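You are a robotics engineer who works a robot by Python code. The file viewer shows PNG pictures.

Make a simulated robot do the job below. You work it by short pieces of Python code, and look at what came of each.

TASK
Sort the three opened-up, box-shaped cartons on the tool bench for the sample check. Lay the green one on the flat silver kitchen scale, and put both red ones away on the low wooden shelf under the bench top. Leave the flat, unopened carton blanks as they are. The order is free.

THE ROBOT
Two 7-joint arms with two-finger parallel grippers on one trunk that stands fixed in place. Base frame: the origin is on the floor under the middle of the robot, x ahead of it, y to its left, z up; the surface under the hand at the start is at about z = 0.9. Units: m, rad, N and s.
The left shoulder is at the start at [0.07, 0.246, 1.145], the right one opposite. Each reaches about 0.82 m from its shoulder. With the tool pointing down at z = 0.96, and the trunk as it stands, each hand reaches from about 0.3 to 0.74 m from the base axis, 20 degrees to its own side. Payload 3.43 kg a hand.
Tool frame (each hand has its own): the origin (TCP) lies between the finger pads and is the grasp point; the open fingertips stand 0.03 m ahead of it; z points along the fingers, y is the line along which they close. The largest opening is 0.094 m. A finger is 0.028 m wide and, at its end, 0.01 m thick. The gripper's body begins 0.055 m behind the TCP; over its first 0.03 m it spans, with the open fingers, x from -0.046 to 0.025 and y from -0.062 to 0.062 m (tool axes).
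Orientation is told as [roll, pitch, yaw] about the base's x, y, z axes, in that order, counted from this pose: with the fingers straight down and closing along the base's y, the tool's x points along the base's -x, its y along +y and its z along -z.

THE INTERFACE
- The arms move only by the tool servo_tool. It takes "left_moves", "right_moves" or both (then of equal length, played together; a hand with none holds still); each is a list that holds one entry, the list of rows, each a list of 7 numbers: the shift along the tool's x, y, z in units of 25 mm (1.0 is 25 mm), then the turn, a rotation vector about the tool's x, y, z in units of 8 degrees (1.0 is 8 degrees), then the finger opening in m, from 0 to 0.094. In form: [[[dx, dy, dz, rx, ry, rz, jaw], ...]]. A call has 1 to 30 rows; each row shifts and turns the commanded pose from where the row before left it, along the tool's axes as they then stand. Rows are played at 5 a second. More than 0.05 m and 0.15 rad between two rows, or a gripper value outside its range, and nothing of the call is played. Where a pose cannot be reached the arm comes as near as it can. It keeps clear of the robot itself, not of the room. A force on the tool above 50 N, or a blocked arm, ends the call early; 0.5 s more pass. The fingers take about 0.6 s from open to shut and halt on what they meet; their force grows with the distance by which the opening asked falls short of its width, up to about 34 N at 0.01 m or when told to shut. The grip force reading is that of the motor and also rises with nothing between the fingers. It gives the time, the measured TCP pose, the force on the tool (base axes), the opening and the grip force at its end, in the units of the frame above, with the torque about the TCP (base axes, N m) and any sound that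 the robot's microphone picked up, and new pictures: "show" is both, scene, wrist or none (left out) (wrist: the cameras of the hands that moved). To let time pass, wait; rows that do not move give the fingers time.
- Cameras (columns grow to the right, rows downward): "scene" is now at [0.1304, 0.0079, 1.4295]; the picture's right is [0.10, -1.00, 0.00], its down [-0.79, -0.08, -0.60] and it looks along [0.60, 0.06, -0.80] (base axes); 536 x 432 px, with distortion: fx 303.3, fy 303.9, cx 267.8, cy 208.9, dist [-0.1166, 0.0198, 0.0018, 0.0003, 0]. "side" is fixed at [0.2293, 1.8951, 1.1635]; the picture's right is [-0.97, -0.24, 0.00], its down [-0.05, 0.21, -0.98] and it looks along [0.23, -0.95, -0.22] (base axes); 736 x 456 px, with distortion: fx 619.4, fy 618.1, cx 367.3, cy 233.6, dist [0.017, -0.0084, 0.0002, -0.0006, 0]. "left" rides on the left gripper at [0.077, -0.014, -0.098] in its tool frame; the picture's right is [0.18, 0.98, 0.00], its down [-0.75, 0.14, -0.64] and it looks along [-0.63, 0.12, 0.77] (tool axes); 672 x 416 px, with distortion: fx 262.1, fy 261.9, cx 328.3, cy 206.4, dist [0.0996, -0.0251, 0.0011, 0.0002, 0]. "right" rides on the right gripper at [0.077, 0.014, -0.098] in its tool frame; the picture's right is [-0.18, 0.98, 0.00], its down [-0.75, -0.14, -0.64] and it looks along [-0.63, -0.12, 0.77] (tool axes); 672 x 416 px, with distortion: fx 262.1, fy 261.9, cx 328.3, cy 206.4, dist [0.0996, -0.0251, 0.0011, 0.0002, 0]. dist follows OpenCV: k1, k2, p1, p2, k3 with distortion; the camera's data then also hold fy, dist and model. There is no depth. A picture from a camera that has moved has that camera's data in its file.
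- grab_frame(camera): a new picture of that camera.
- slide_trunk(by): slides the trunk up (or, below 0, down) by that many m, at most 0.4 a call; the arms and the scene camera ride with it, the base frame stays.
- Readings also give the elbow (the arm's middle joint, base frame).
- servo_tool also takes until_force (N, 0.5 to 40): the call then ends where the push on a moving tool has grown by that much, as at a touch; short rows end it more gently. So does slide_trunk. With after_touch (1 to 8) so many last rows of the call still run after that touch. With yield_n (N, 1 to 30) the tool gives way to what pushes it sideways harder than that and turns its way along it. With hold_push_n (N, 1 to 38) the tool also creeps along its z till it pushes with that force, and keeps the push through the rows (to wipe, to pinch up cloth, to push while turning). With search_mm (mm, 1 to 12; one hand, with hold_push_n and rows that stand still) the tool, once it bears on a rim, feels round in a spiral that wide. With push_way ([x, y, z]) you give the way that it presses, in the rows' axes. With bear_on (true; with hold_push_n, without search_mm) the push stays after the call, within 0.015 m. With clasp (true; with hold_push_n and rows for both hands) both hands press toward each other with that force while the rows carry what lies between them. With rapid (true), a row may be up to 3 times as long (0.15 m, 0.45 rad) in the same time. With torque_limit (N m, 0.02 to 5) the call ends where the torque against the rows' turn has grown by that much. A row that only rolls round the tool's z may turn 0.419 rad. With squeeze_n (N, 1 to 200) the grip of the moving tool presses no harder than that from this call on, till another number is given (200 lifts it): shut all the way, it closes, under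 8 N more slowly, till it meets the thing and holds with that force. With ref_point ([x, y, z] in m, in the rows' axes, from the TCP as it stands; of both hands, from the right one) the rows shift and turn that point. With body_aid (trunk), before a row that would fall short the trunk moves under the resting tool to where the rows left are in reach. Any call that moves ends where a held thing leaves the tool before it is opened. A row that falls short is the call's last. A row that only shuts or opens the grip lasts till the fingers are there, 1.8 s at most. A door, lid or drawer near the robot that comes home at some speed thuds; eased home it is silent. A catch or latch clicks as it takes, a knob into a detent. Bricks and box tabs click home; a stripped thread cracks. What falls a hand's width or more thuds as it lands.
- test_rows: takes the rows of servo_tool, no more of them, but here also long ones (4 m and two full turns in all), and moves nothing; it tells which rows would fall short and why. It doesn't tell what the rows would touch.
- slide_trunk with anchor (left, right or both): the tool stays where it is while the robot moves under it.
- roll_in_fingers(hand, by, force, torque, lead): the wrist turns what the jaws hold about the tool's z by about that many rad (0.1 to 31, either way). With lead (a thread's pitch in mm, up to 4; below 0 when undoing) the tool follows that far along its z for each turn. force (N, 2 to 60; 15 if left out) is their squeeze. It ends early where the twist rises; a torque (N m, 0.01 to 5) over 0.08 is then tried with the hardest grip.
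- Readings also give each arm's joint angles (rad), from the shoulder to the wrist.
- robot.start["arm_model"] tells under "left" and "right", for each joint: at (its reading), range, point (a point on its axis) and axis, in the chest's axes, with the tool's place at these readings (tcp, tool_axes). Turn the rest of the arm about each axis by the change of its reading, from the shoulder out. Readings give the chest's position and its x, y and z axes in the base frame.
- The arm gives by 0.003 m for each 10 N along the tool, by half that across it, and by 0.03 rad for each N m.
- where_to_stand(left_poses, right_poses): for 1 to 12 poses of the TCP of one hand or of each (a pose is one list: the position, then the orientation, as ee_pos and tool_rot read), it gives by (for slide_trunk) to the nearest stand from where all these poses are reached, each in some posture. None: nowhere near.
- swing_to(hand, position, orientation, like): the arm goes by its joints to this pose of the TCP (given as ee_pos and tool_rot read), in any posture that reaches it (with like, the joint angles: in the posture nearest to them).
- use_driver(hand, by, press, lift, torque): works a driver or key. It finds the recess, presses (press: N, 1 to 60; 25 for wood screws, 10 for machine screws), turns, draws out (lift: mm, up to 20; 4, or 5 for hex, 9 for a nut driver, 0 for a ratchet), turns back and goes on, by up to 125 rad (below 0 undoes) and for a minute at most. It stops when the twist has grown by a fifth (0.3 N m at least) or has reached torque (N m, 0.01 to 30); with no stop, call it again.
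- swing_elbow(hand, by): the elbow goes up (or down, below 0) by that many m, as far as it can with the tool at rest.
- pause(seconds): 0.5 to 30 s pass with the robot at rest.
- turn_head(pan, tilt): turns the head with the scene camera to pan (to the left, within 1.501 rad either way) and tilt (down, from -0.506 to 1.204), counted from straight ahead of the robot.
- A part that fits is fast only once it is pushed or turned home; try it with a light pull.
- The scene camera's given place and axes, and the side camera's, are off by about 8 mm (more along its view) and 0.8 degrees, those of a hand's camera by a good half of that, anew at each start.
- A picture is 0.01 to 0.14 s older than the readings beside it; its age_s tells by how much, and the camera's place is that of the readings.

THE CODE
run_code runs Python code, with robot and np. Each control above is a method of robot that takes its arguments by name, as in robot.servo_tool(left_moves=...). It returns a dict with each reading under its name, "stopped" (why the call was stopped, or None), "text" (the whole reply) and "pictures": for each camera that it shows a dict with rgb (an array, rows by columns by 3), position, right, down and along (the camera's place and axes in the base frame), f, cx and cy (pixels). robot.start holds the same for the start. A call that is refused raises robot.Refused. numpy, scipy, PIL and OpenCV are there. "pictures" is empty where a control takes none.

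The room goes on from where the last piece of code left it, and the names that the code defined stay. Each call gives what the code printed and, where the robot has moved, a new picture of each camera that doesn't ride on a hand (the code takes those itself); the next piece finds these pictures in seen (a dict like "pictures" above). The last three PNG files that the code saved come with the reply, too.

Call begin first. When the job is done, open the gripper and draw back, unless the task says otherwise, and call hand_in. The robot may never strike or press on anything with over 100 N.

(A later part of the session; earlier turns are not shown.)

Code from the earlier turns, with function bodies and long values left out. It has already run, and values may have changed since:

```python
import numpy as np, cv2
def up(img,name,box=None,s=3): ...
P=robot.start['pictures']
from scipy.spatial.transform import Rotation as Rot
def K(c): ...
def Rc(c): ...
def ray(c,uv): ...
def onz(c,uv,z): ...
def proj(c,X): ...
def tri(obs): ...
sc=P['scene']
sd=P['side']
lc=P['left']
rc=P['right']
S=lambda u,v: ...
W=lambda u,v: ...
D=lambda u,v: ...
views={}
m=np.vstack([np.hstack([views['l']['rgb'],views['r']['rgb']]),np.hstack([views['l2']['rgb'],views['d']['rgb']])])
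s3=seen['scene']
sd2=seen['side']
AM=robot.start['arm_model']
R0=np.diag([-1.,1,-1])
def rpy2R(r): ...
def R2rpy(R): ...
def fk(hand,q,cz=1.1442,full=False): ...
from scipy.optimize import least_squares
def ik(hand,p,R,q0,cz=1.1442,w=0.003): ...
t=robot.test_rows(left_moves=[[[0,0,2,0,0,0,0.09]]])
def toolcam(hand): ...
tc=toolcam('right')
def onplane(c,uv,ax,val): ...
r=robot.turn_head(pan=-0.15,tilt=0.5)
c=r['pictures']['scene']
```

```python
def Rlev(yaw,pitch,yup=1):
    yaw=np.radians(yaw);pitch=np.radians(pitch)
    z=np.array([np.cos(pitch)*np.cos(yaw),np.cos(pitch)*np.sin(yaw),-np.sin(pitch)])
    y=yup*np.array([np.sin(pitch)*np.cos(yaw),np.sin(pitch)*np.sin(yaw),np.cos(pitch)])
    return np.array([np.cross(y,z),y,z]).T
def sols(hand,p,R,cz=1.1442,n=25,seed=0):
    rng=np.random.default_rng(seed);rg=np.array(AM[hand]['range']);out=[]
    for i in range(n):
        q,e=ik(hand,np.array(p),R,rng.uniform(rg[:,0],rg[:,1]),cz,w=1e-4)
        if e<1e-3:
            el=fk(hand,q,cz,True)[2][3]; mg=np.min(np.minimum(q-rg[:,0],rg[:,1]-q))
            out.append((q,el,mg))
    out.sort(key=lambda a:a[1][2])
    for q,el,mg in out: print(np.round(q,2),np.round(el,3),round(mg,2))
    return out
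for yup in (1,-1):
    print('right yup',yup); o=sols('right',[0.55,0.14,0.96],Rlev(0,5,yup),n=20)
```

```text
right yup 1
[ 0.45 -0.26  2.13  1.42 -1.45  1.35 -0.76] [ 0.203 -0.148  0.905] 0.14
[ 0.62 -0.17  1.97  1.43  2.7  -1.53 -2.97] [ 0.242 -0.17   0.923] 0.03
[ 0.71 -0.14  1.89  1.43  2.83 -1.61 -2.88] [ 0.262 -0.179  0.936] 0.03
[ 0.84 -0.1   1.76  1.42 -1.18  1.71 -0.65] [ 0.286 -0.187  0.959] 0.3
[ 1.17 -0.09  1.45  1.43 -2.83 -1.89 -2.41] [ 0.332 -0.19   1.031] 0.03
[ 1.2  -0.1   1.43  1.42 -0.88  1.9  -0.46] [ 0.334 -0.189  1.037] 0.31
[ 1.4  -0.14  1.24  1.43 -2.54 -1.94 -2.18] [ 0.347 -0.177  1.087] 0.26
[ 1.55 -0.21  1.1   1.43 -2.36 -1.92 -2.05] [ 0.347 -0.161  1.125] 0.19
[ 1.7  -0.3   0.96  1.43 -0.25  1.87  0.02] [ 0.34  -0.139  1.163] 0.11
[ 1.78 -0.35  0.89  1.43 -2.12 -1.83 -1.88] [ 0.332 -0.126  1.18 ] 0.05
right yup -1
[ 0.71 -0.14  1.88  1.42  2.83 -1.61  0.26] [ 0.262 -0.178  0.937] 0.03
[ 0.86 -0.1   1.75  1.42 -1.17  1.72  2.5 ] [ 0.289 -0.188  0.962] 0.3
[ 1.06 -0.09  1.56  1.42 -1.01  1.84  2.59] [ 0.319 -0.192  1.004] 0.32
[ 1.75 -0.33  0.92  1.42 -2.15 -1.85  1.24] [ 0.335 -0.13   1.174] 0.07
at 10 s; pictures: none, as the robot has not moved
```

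```python
st={}
def upd(r):
    for k,v in r.items():
        if k not in('pictures',): st[k]=v
    return r
upd(r)
def pose(h): return np.array(st[h+'_ee_pos']),rpy2R(st[h+'_tool_rot'])
def Q(h): return np.array(st[h+'_joint angles'])
def CZ(): return st['chest position'][2]
def brief(h):
    print(h,'pos',st[h+'_ee_pos'],'z',np.round(pose(h)[1][:,2],3),'y',np.round(pose(h)[1][:,1],3),'F',st[h+'_wrist_force'],'open',st[h+'_opening'],'gf',st[h+'_finger_force'],'\n   q',st[h+'_joint angles'],'elb',st[h+'_elbow'],'cz',CZ(),'stop',st.get('stopped'))
def jpath(h,q0,q1,cz,n=8):
    for s in np.linspace(0,1,n+1):
        p,R,pts,_=fk(h,q0+(q1-q0)*s,cz,True); print(round(s,2),'tcp',p.round(3),'wr',pts[5].round(3),'el',pts[3].round(3))
print(onplane(sd,(562,159),1,0.17),onplane(sd,(562,70),1,0.17))
pT=np.array([0.50,0.08,1.15]);RT=Rlev(0,20,1)
q1,e=ik('right',pT,RT,np.array([1.5,-0.1,1.3,1.5,-0.7,1.9,-0.3]));print(q1,e)
jpath('right',Q('right'),q1,CZ())
q2,e=ik('right',pT,RT,np.array([1.5,-0.1,1.3,1.5,-2.4,-1.9,-2.1]));print(q2,e)
jpath('right',Q('right'),q2,CZ())
q3,e=ik('right',pT,Rlev(0,20,-1),np.array([1.5,-0.1,1.3,1.5,-2.4,-1.9,1.1]));print(q3,e)
jpath('right',Q('right'),q3,CZ())
```

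```text
[0.1201 0.17   0.9946] [0.1356 0.17   1.2234]
[ 1.7676  0.1281  1.6271  1.8774 -0.2031  2.1816 -0.7183] 4.004984911492045e-05
0.0 tcp [ 0.537 -0.076  1.182] wr [ 0.537 -0.076  1.372] el [ 0.235 -0.222  1.383]
0.12 tcp [0.547 0.027 1.134] wr [ 0.532 -0.038  1.312] el [ 0.258 -0.224  1.365]
0.25 tcp [0.548 0.116 1.117] wr [ 0.514 -0.003  1.261] el [ 0.279 -0.227  1.346]
0.38 tcp [0.546 0.18  1.126] wr [0.486 0.029 1.224] el [ 0.297 -0.23   1.325]
0.5 tcp [0.545 0.212 1.15 ] wr [0.451 0.054 1.2  ] el [ 0.314 -0.234  1.303]
0.62 tcp [0.546 0.21  1.174] wr [0.415 0.073 1.188] el [ 0.328 -0.238  1.279]
0.75 tcp [0.544 0.179 1.186] wr [0.38  0.084 1.189] el [ 0.339 -0.243  1.255]
0.88 tcp [0.531 0.131 1.178] wr [0.348 0.086 1.199] el [ 0.348 -0.248  1.229]
1.0 tcp [0.5  0.08 1.15] wr [0.321 0.08  1.215] el [ 0.355 -0.254  1.203]
[ 1.7539  0.1272  1.6373  1.8774 -1.8199 -2.1919 -2.3333] 4.743405306862475e-05
0.0 tcp [ 0.537 -0.076  1.182] wr [ 0.537 -0.076  1.372] el [ 0.235 -0.222  1.383]
0.12 tcp [ 0.523 -0.079  1.126] wr [ 0.532 -0.038  1.311] el [ 0.258 -0.224  1.365]
0.25 tcp [ 0.514 -0.076  1.085] wr [ 0.514 -0.002  1.26 ] el [ 0.279 -0.227  1.345]
0.38 tcp [ 0.511 -0.064  1.059] wr [0.485 0.03  1.222] el [ 0.298 -0.23   1.324]
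0.5 tcp [ 0.512 -0.04   1.046] wr [0.451 0.056 1.198] el [ 0.315 -0.234  1.301]
0.62 tcp [ 0.513 -0.007  1.047] wr [0.414 0.074 1.187] el [ 0.329 -0.238  1.277]
0.75 tcp [0.512 0.03  1.064] wr [0.379 0.085 1.188] el [ 0.34  -0.243  1.252]
0.88 tcp [0.508 0.062 1.099] wr [0.347 0.087 1.198] el [ 0.349 -0.248  1.226]
1.0 tcp [0.5  0.08 1.15] wr [0.321 0.08  1.215] el [ 0.356 -0.254  1.199]
[ 1.7637  0.1275  1.63    1.8773 -1.8155 -2.1847  0.8114] 4.644194628848645e-05
0.0 tcp [ 0.537 -0.076  1.182] wr [ 0.537 -0.076  1.372] el [ 0.235 -0.222  1.383]
0.12 tcp [ 0.523 -0.079  1.126] wr [ 0.532 -0.038  1.311] el [ 0.258 -0.224  1.365]
0.25 tcp [ 0.514 -0.076  1.086] wr [ 0.514 -0.003  1.261] el [ 0.279 -0.227  1.346]
0.38 tcp [ 0.511 -0.064  1.06 ] wr [0.486 0.029 1.223] el [ 0.297 -0.23   1.325]
0.5 tcp [ 0.512 -0.041  1.047] wr [0.451 0.055 1.199] el [ 0.314 -0.234  1.302]
0.62 tcp [ 0.513 -0.008  1.048] wr [0.415 0.074 1.188] el [ 0.328 -0.238  1.279]
0.75 tcp [0.512 0.029 1.065] wr [0.379 0.084 1.189] el [ 0.339 -0.243  1.254]
0.88 tcp [0.508 0.061 1.1  ] wr [0.348 0.087 1.199] el [ 0.348 -0.248  1.228]
1.0 tcp [0.5  0.08 1.15] wr [0.321 0.08  1.215] el [ 0.355 -0.254  1.202]
at 10 s; pictures: none, as the robot has not moved
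```

```python
def swing(h,p,R,like=None):
    kw=dict(hand=h,position=[float(x) for x in p],orientation=[float(x) for x in R2rpy(R)])
    if like is not None: kw['like']=[float(x) for x in like]
    r=upd(robot.swing_to(**kw)); brief(h); return r
r=robot.turn_head(pan=0.1,tilt=0.85)
try:
    swing('right',pT,RT,q1)
except robot.Refused as e: print('refused',e)
c=robot.grab_frame(camera='right')['pictures']['right']; up(c['rgb'],'a.png',None,2)
```

```text
right pos [0.4998, 0.0807, 1.1509] z [ 0.941  0.001 -0.337] y [0.337 0.    0.941] F [-0.4, 0.6, -0.1] open 0.0942 gf 0.0 
   q [1.808, 0.131, 1.59, 1.881, -0.152, 2.149, -0.66] elb [0.3527, -0.2546, 1.217] cz 1.1463 stop None
at 16 s; pictures: scene, side, a.png
```

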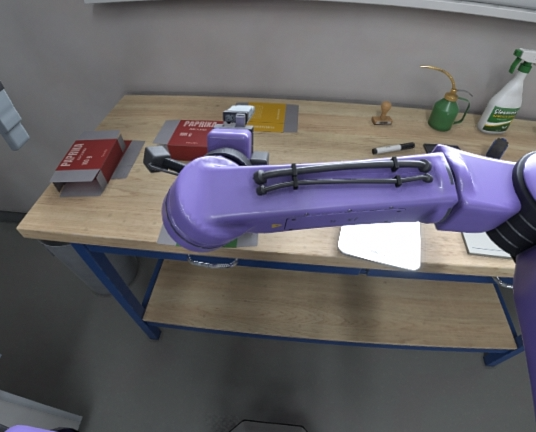

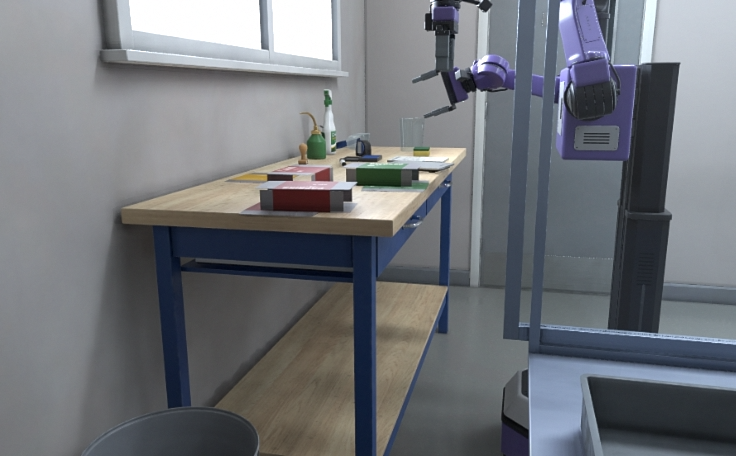

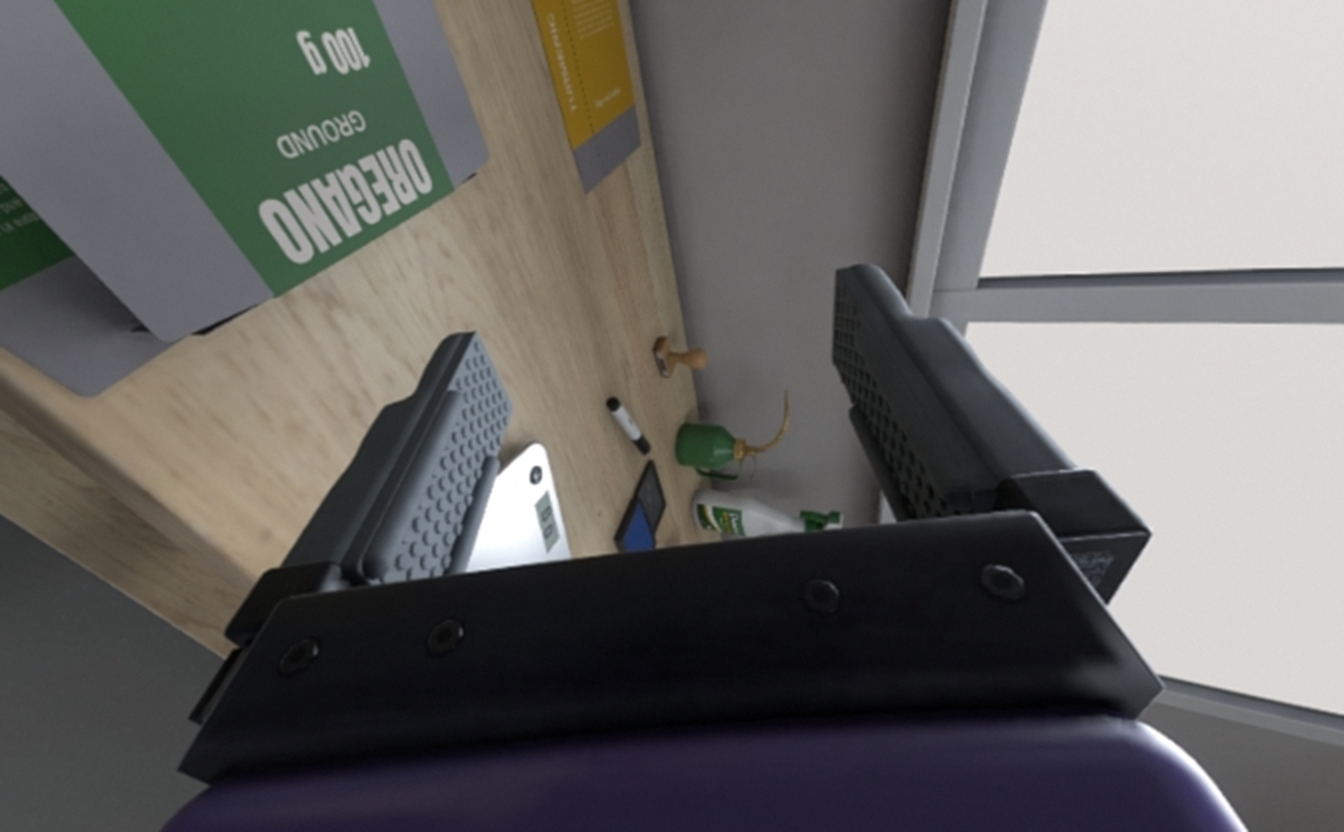

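```python
def mkrows(p0,Ra,wps,jaw,step=0.02,rstep=0.07):
    rows=[];p=p0.copy();R=Ra.copy()
    for (p1,R1) in wps:
        p1=np.array(p1,float); R1=R if R1 is None else R1
        rv=Rot.from_matrix(R.T@R1).as_rotvec()
        n=max(1,int(np.ceil(np.linalg.norm(p1-p)/step-1e-6)),int(np.ceil(np.linalg.norm(rv)/rstep-1e-6)))
        dp=(p1-p)/n
        for i in range(n):
            rows.append([float(x) for x in np.r_[R.T@dp/0.025,rv/n/np.radians(8),jaw]])
            R=R@Rot.from_rotvec(rv/n).as_matrix(); p=p+dp
    return rows
JAW={'left':0.094,'right':0.094}
def move(h,wps,jaw=None,step=0.02,rstep=0.07,test=True,**kw):
    if jaw is not None: JAW[h]=jaw
    p,R=pose(h); rows=mkrows(p,R,wps,JAW[h],step,rstep)
    for i in range(0,len(rows),30):
        ch=rows[i:i+30]
        if test:
            t=robot.test_rows(**{h+'_moves':[ch]})
            if 'every row is in reach' not in t['text']:
                print('TEST:',t['text']); return None
        r=upd(robot.servo_tool(**{h+'_moves':[ch]},**kw))
        extra=[l for l in r['text'].split('\n') if not any(l.startswith(s) for s in('left_','right_','time','trunk t','chest','head pan'))]
        if extra: print(extra)
        if r['stopped']: break
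    brief(h); return r
def grip(h,jaw,n=3,**kw):
    JAW[h]=jaw
    r=upd(robot.servo_tool(**{h+'_moves':[[[0,0,0,0,0,0,jaw]]*n]},**kw)); brief(h); return r
def cam(n): return robot.grab_frame(camera=n)['pictures'][n]
def upright(c,name,s=2):
    # rotate picture by multiples of 90 deg so world-up is up
    u=np.array([-np.array(c['right'])[2]*-1,np.array(c['down'])[2]])
    img=c['rgb']
    if abs(u[0])>abs(u[1]): img=np.rot90(img,1 if u[0]>0 else 3)
    up(np.ascontiguousarray(img),name,None,s)
move('right',[([0.455,0.14,1.05],Rlev(0,8,1)),([0.452,0.14,0.97],Rlev(0,4,1))],jaw=0.04)
g1=cam('right'); up(g1['rgb'],'a.png',None,2)
s=cam('side'); up(s['rgb'],'b.png',(320,120,520,240),6)
```

```text
["right joints allow a turn about the tool's z of: [3.84, -0.873]"]
right pos [0.4496, 0.1398, 0.9697] z [ 0.997 -0.001 -0.076] y [ 0.076 -0.004  0.997] F [0.9, 0.2, 0.2] open 0.0405 gf 0.0 
   q [1.662, -0.297, 1.058, 1.686, -0.574, 2.353, -0.274] elb [0.3398, -0.136, 1.154] cz 1.1461 stop None
at 19 s; pictures: scene, side, a.png, b.png
```

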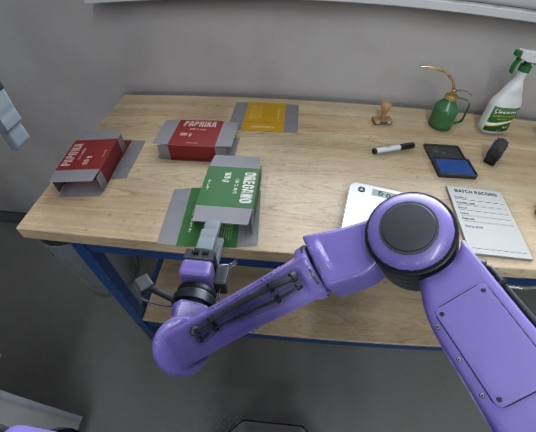

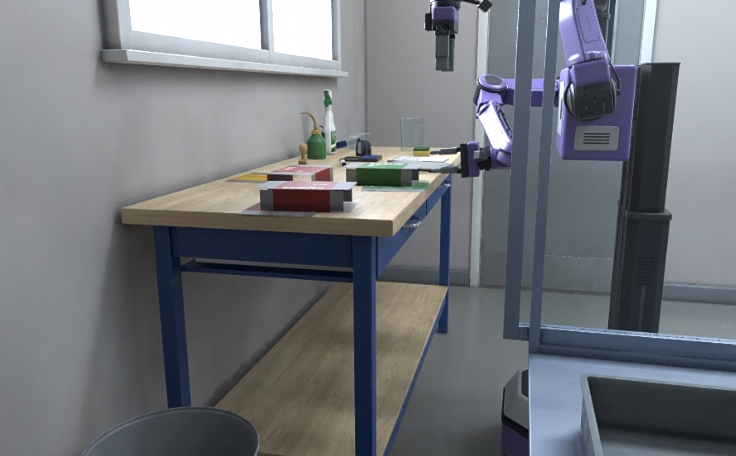

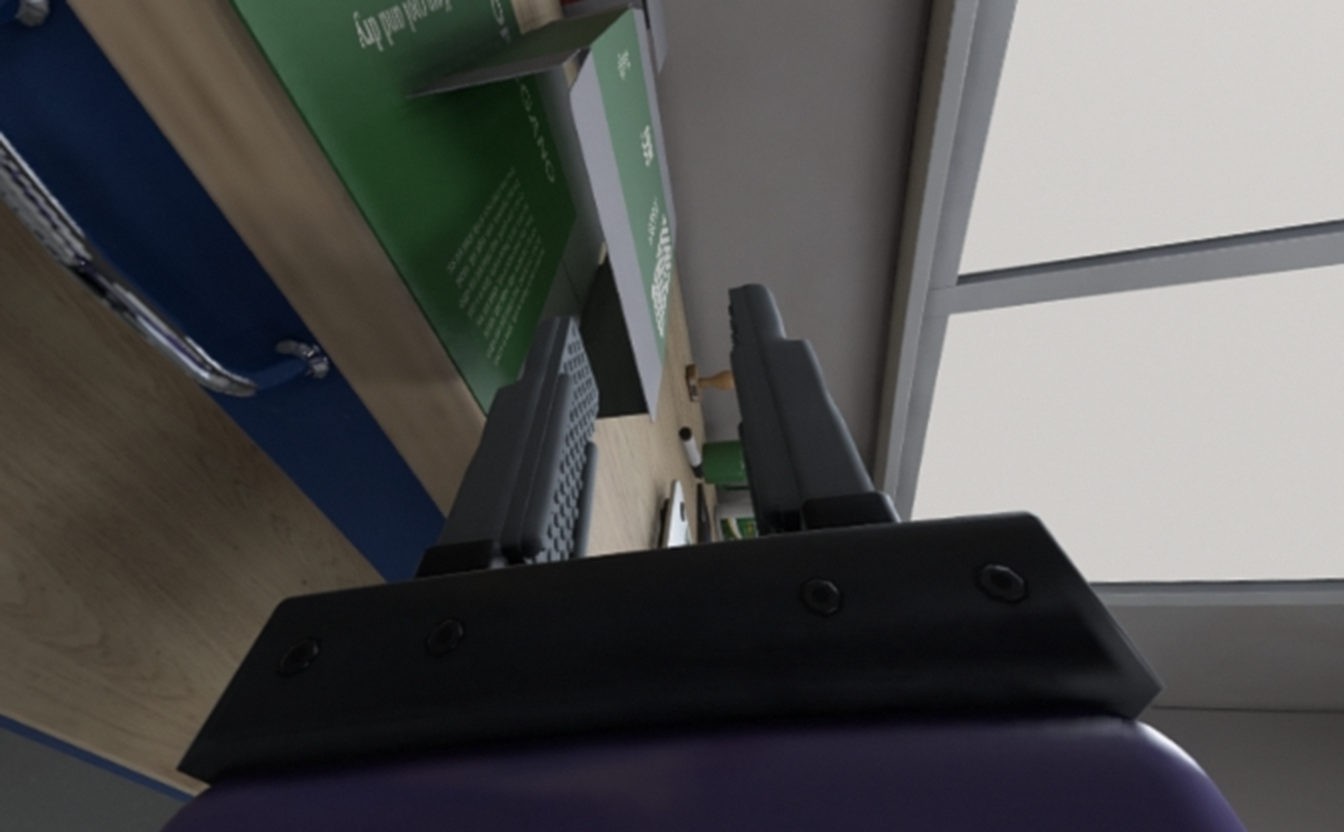

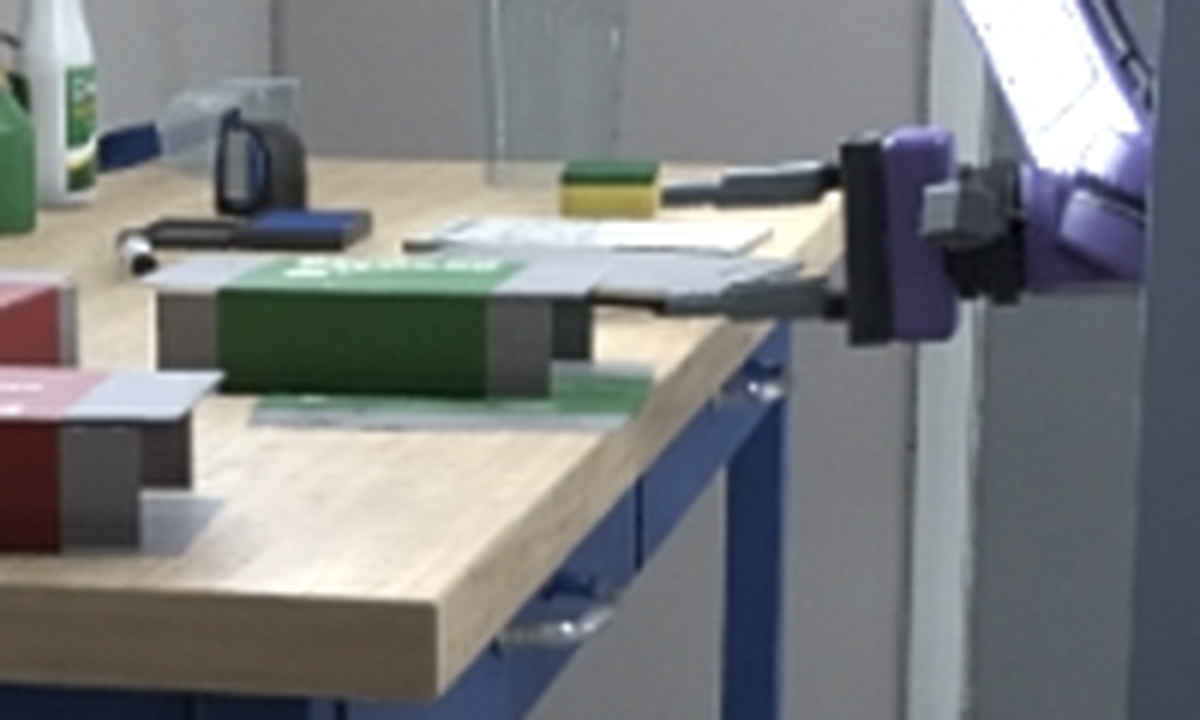

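```python
print(tri([(c,W(165,342)),(g1,W(652,421))]))
print(tri([(c,W(275,297)),(g1,W(667,345))]))
print(tri([(c,W(455,190)),(g1,W(672,235))]))
print(tri([(lc,W(342,267)),(g1,W(592,52)),(sc,S(778,556))]))
print(tri([(lc,W(325,207)),(g1,W(571,92)),(sc,S(768,620))]))
move('right',[([0.462,0.14,0.955],Rlev(0,3,1))],jaw=0.036)
g2=cam('right'); 
im=np.clip((g2['rgb']/255.)**0.6*255,0,255).astype(np.uint8)
up(im,'a.png',(150,0,450,300),4)
s=cam('side'); up(s['rgb'],'b.png',(320,120,520,240),6)
```

```text
(array([0.5107, 0.081 , 0.9516]), [array([ 0. , -0.8]), array([0. , 0.7])])
(array([0.5544, 0.0817, 0.9556]), [array([-0.7, -7.2]), array([0.5, 6.5])])
(array([0.688 , 0.0798, 0.9498]), [array([-0.6, -5.2]), array([0.1, 4.6])])
(array([0.5506, 0.2031, 0.9552]), [array([-0.5, -0. ]), array([  1.4, -10.2]), array([1.9, 1.1])])
(array([0.5077, 0.1996, 0.9547]), [array([-1.6,  0. ]), array([-1. , -9.5]), array([1. , 0.8])])
["right joints allow a turn about the tool's z of: [3.665, -0.698]"]
right pos [0.4625, 0.1397, 0.9566] z [ 0.998 -0.    -0.057] y [0.057 0.003 0.998] F [0.6, 0.3, -0.4] open 0.0365 gf 0.1 
   q [1.62, -0.298, 1.025, 1.63, -0.59, 2.306, -0.244] elb [0.3396, -0.1387, 1.1432] cz 1.1461 stop None
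at 20 s; pictures: scene, side, a.png, b.png
```

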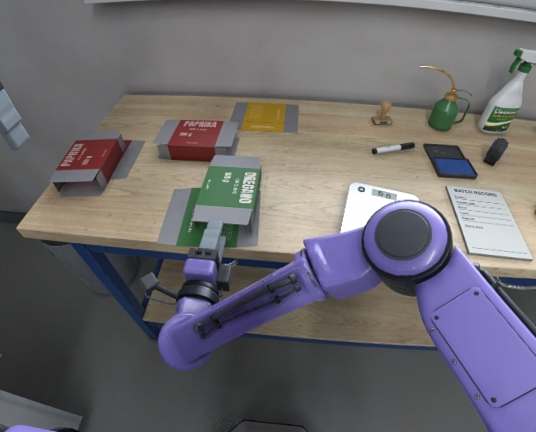

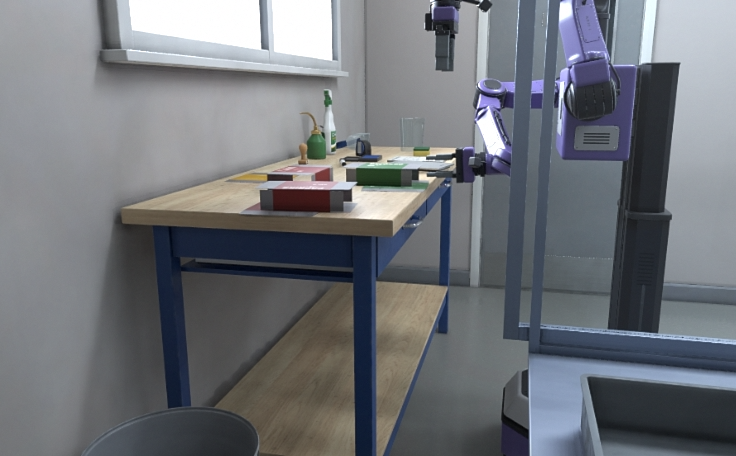

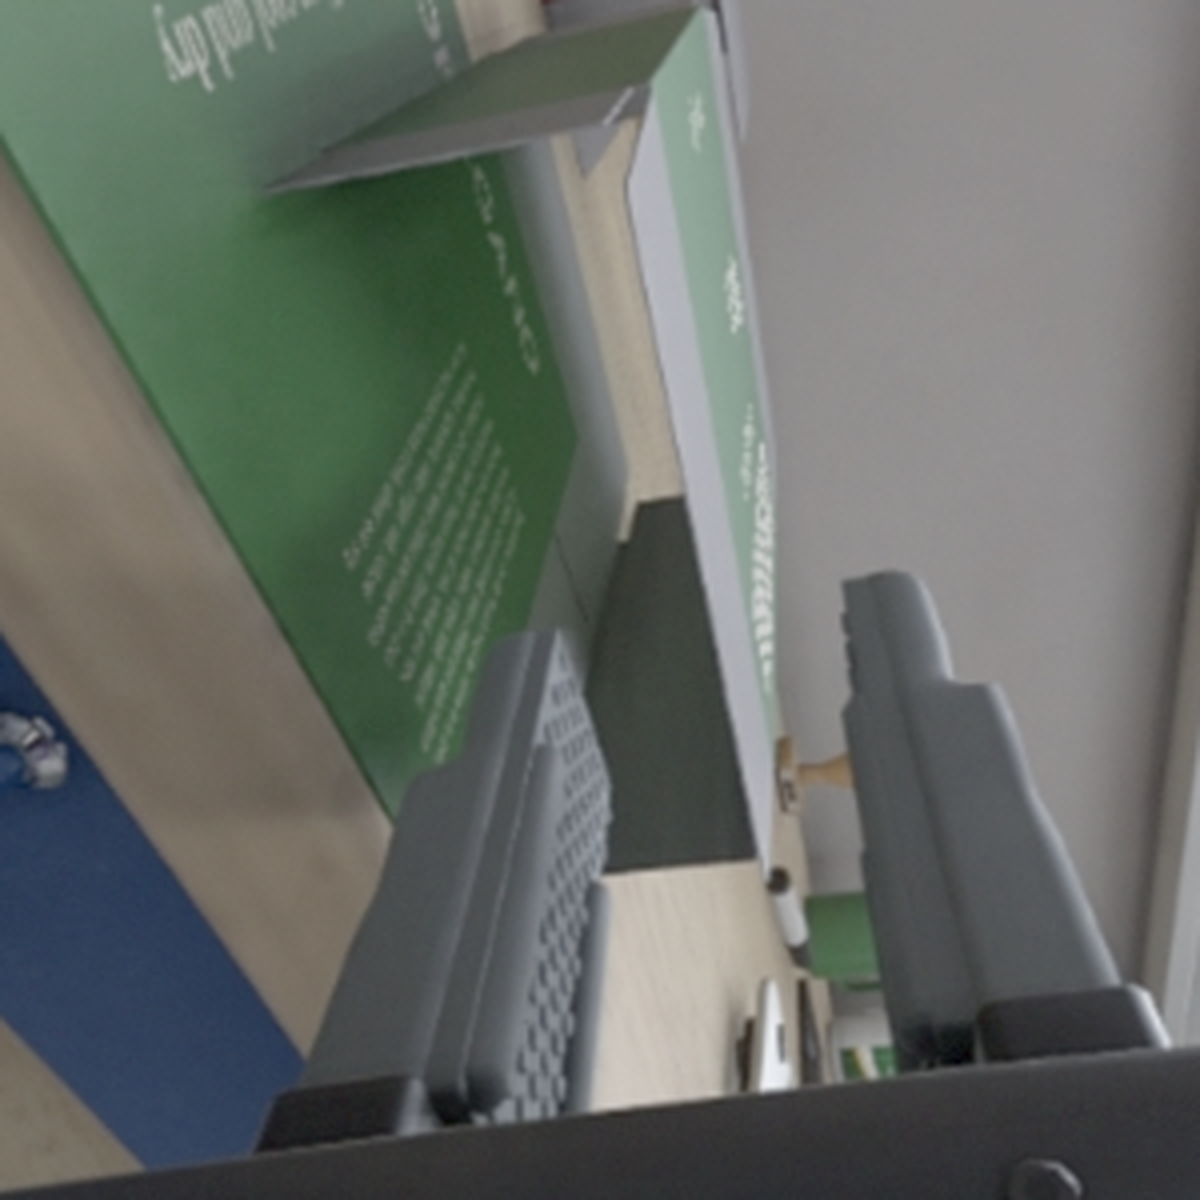

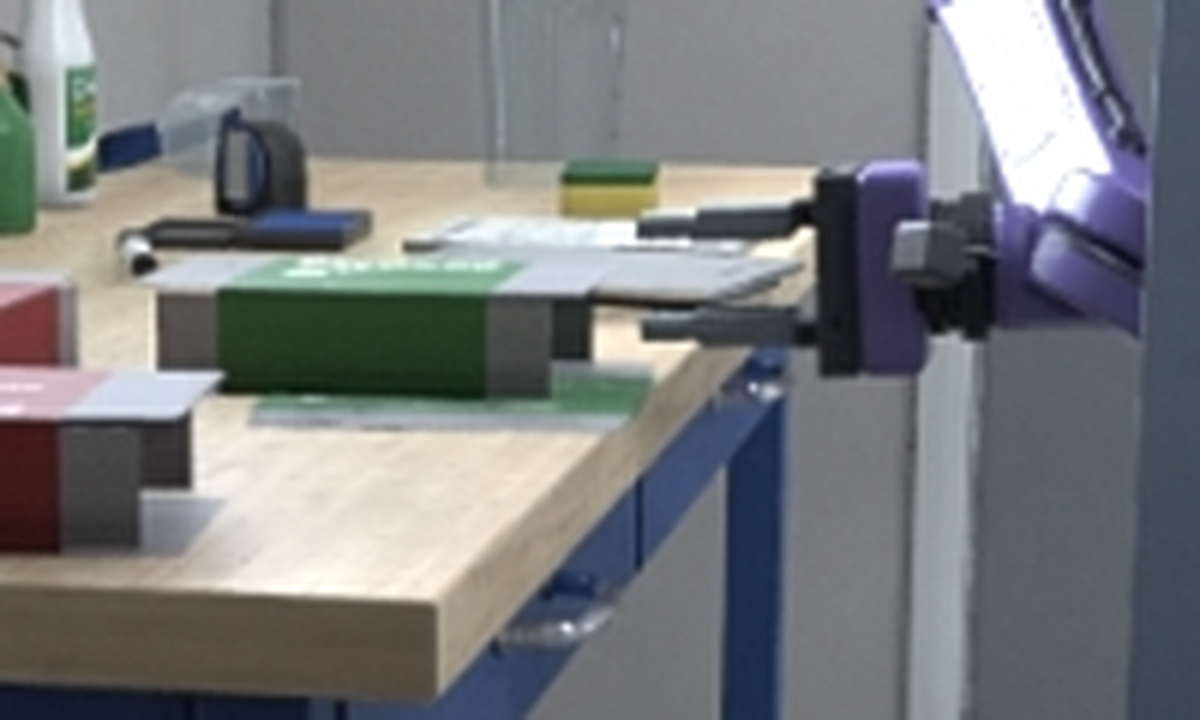

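```python
def look(h,box=(320,120,520,240),gam=0.7):
    g=cam(h); im=np.clip((g['rgb']/255.)**gam*255,0,255).astype(np.uint8); up(im,'a.png',None,1.8)
    s=cam('side'); up(s['rgb'],'b.png',box,1100/(box[2]-box[0])); return g,s
move('right',[([0.50,0.14,0.956],Rlev(0,2,1)),([0.549,0.14,0.956],None)],until_force=6)
g3,s=look('right')
```

```text
["right joints allow a turn about the tool's z of: [3.665, -1.396]"]
right pos [0.5502, 0.1386, 0.9556] z [ 1.    -0.003 -0.031] y [0.031 0.001 1.   ] F [-0.9, -0.5, 0.2] open 0.0365 gf 0.0 
   q [1.501, -0.215, 1.086, 1.393, -0.572, 1.958, -0.164] elb [0.3446, -0.1584, 1.1131] cz 1.1465 stop None
at 24 s; pictures: scene, side, a.png, b.png
```

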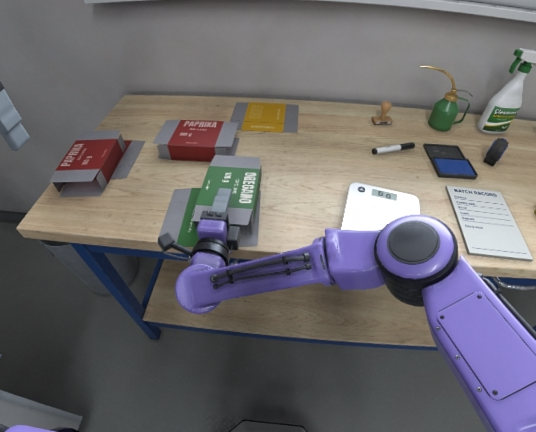

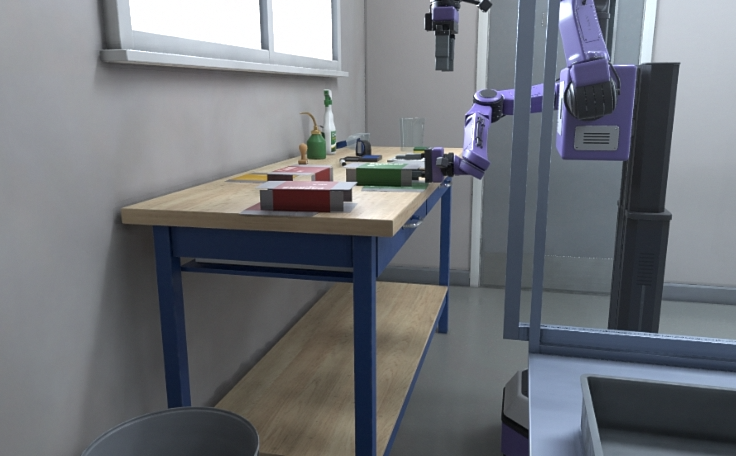

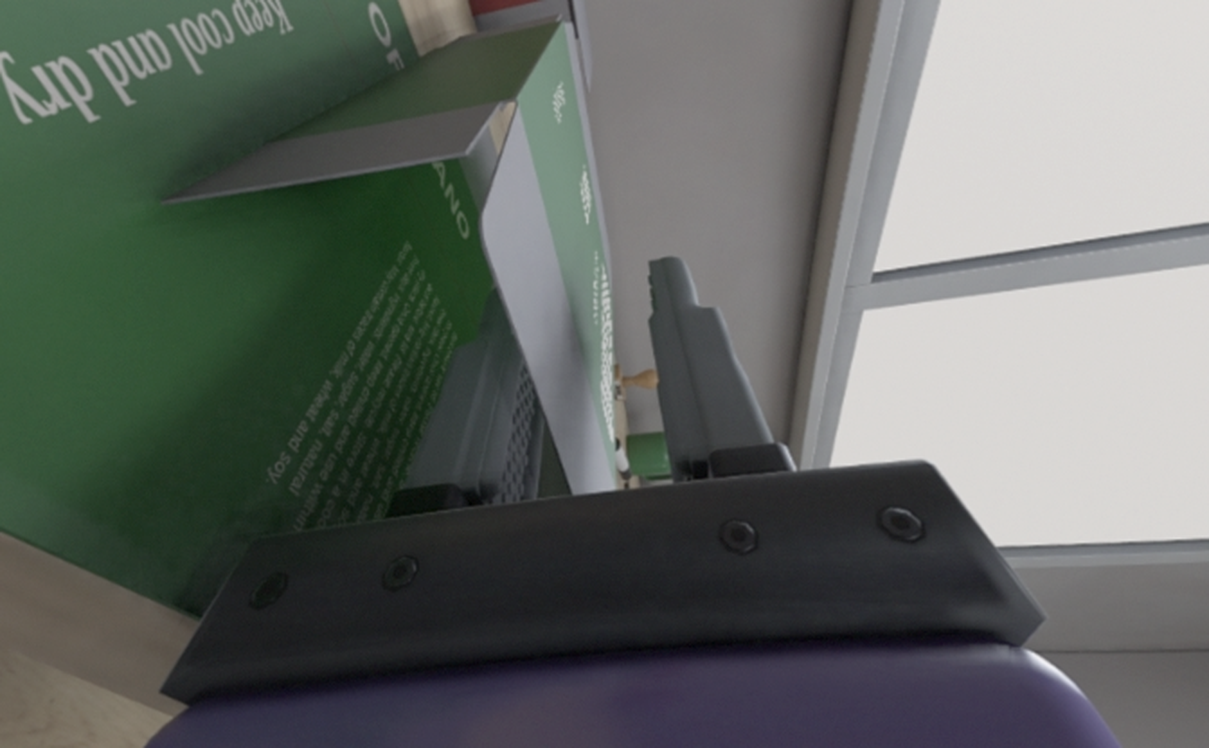

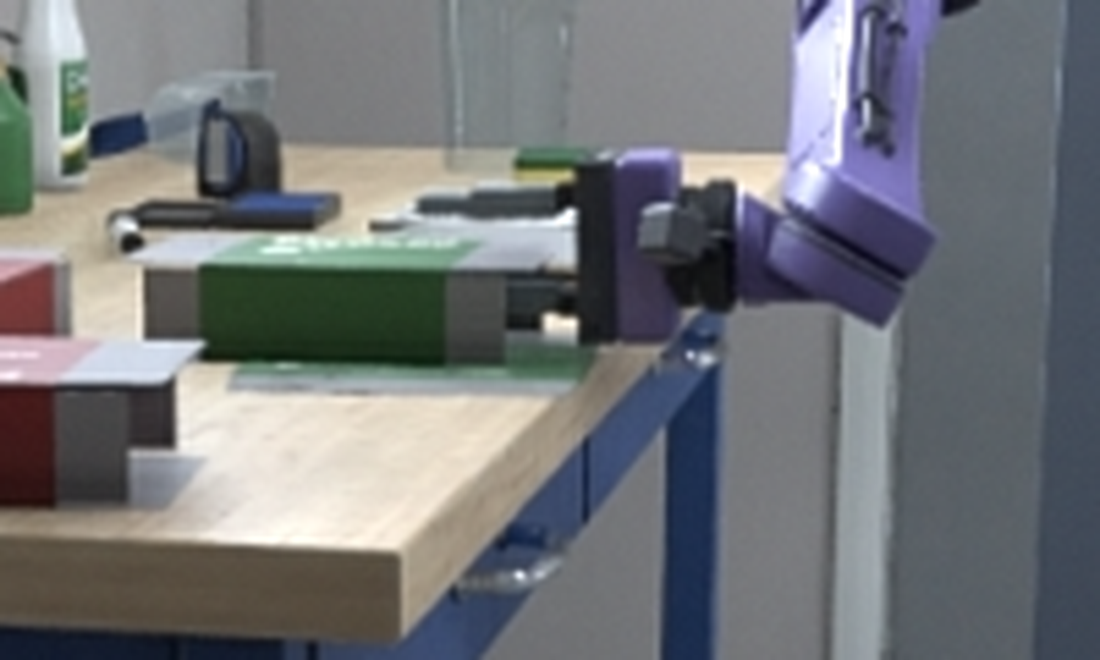

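```python
def close(h,seq=(0.028,0.02,0.014,0.009,0.004,0.0,0.0),sq=15):
    JAW[h]=0.0
    r=upd(robot.servo_tool(**{h+'_moves':[[[0,0,0,0,0,0,j] for j in seq]]},squeeze_n=sq)); brief(h); return r
close('right')
g4,s=look('right')
```

```text
right pos [0.5512, 0.1405, 0.956] z [ 1.     0.001 -0.025] y [0.025 0.002 1.   ] F [0.1, -0.8, 2.0] open 0.0043 gf 14.0 
   q [1.503, -0.215, 1.082, 1.393, -0.576, 1.953, -0.161] elb [0.347, -0.1577, 1.115] cz 1.1465 stop None
at 28 s; pictures: scene, side, a.png, b.png
```

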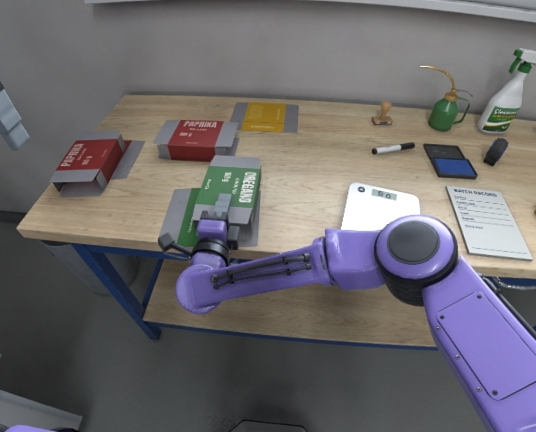

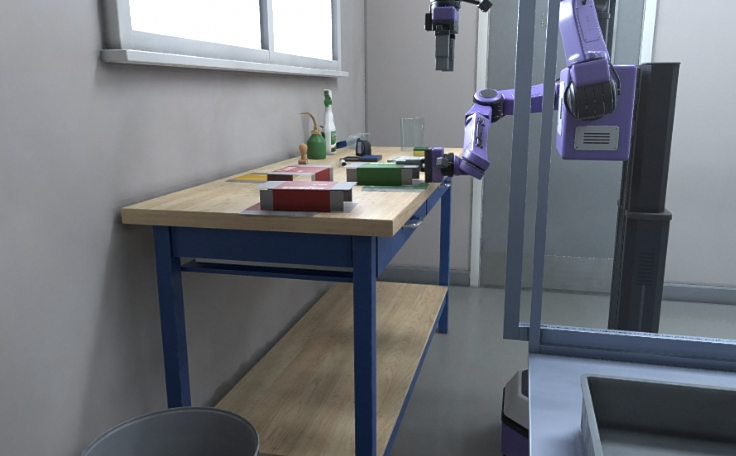

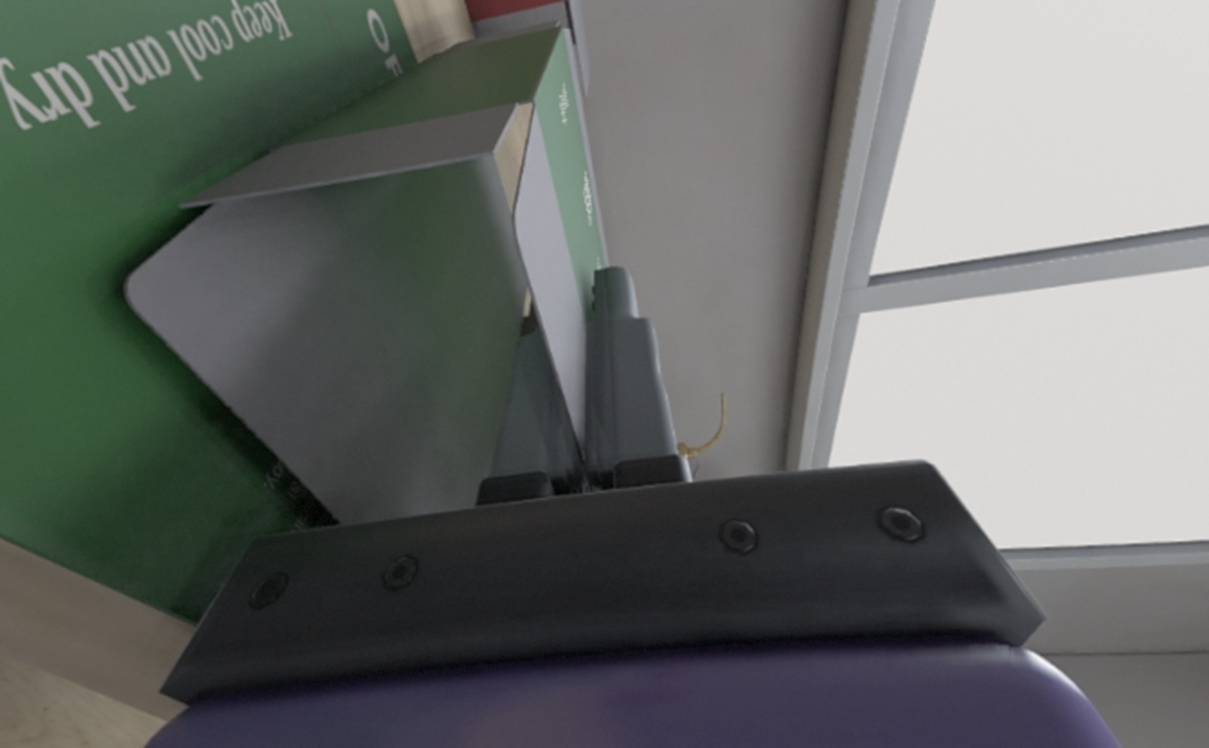

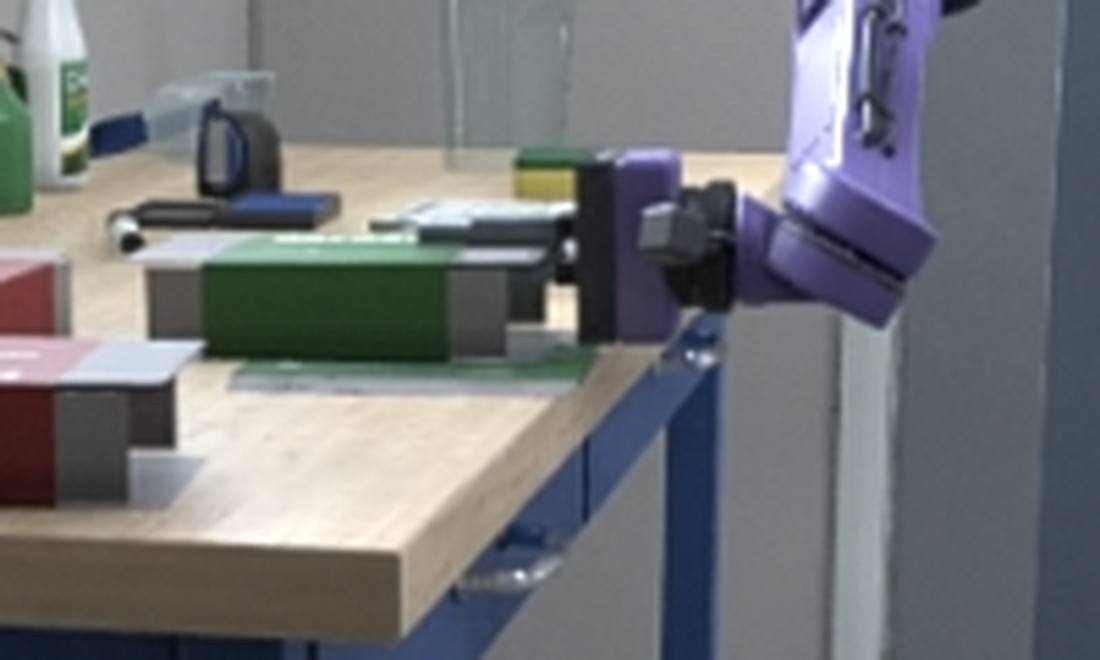

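```python
move('right',[([0.551,0.14,0.995],None)],step=0.005)
g5,s=look('right')
```

```text
["right joints allow a turn about the tool's z of: [3.665, -1.571]"]
right pos [0.5518, 0.1391, 0.9927] z [ 0.999  0.002 -0.034] y [0.034 0.003 0.999] F [-0.3, -0.1, -0.3] open 0.0043 gf 14.3 
   q [1.567, -0.171, 1.157, 1.47, -0.553, 1.972, -0.236] elb [0.3488, -0.1717, 1.1344] cz 1.1463 stop None
at 30 s; pictures: scene, side, a.png, b.png
```

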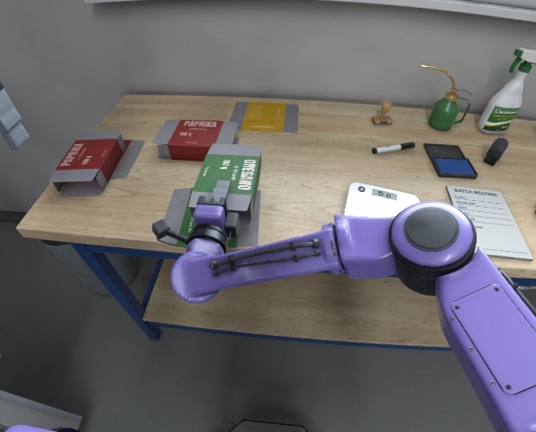

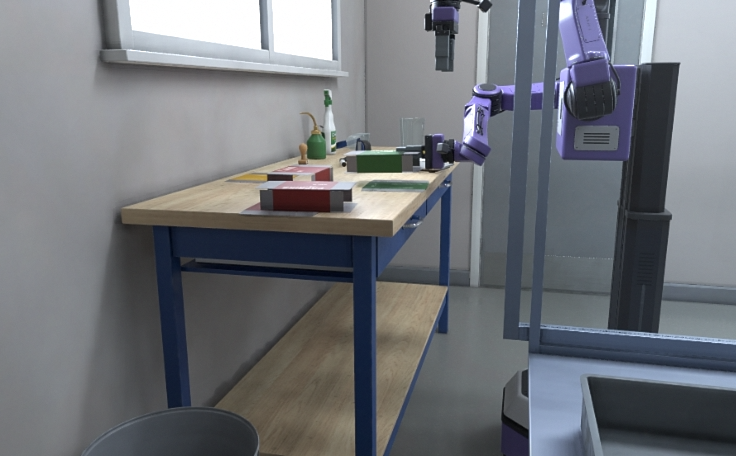

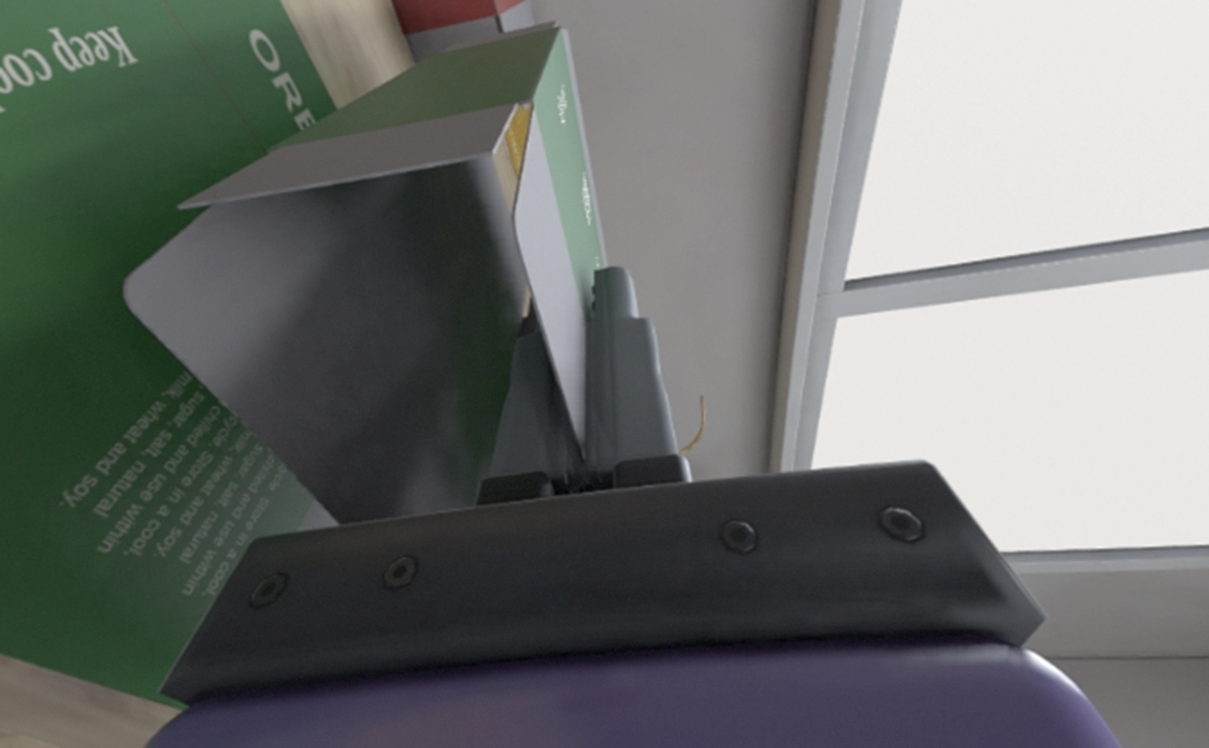

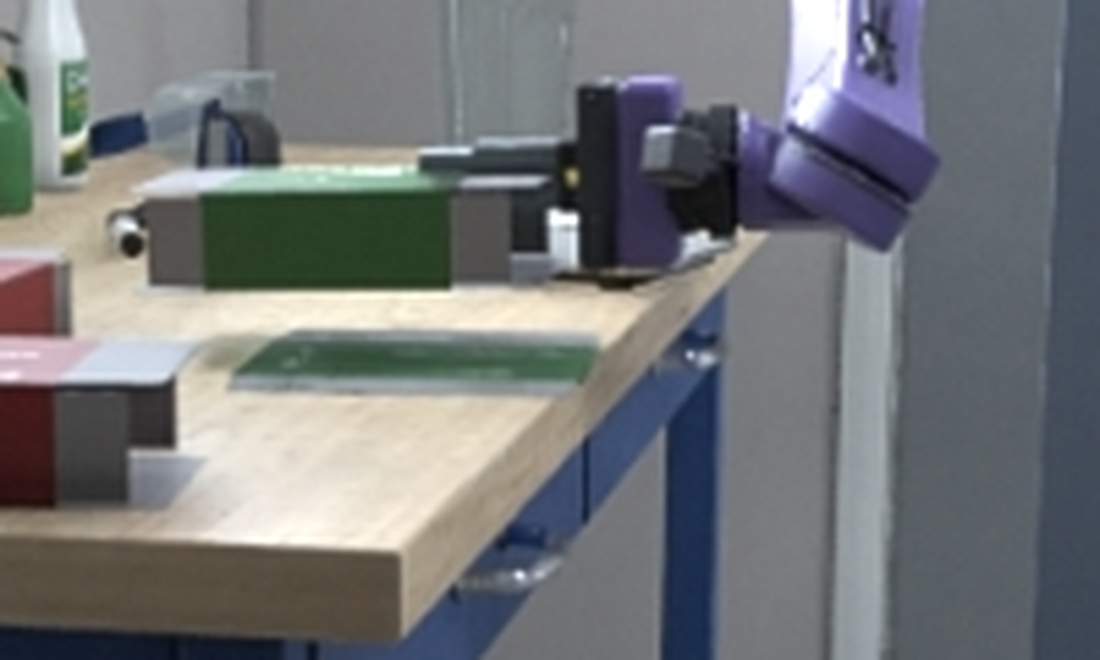

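```python
print(tri([(rc,W(571,346)),(c,W(537,474)),(g1,W(683,512))]))
print(tri([(rc,W(571,346)),(sc,(785/3+100-.5,101/3+130-.5)),(g1,W(683,512))]))
zs=0.92
for uv in [(285,22),(592,42),(610,370),(402,362),(571,346)]: print('rc',onz(rc,W(*uv),zs))
for uv in [(752,77),(962,116),(958,346),(706,285),(785,101)]: print('sc',onz(sc,(uv[0]/3+100-.5,uv[1]/3+130-.5),zs))
# carton in the hand
print(tri([(sc,S(835,400)),(lc,W(310,388))]))
```

```text
(array([ 0.6732, -0.1729,  0.9175]), [array([-1.1, -1.2]), array([ 0.2, -0.3]), array([ 0.2, -0.9])])
(array([ 0.6727, -0.1695,  0.9191]), [array([ 0.8, -1.2]), array([1.5, 0.7]), array([ 0.7, -1.9])])
rc [ 0.4546 -0.2597  0.92  ]
rc [ 0.4885 -0.1021  0.92  ]
rc [ 0.7028 -0.1459  0.92  ]
rc [ 0.665  -0.3096  0.92  ]
rc [ 0.6742 -0.1711  0.92  ]
sc [ 0.6992 -0.1409  0.92  ]
sc [ 0.6739 -0.3115  0.92  ]
sc [ 0.4546 -0.2624  0.92  ]
sc [ 0.4878 -0.0946  0.92  ]
sc [ 0.6738 -0.1658  0.92  ]
(array([0.6307, 0.1865, 1.0013]), [array([ 0.2, -0.8]), array([ 0.4, -1.1])])
at 30 s; pictures: none, as the robot has not moved
```

```python
move('right',[([0.545,0.12,1.02],None),([0.52,-0.05,1.02],Rlev(-6,1,1)),([0.491,-0.191,1.01],Rlev(-12,1,1))],step=0.018)
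g6,s=look('right')
```

```text
["right joints allow a turn about the tool's z of: [3.491, -3.142]"]
right pos [0.4884, -0.1909, 1.0119] z [ 0.978 -0.21  -0.02 ] y [ 0.019 -0.008  1.   ] F [0.6, -0.7, -0.1] open 0.0043 gf 14.2 
   q [2.009, 0.675, 0.674, 2.403, -0.834, 2.241, -0.119] elb [0.2945, -0.4132, 1.2248] cz 1.146 stop None
at 35 s; pictures: scene, side, a.png, b.png
```

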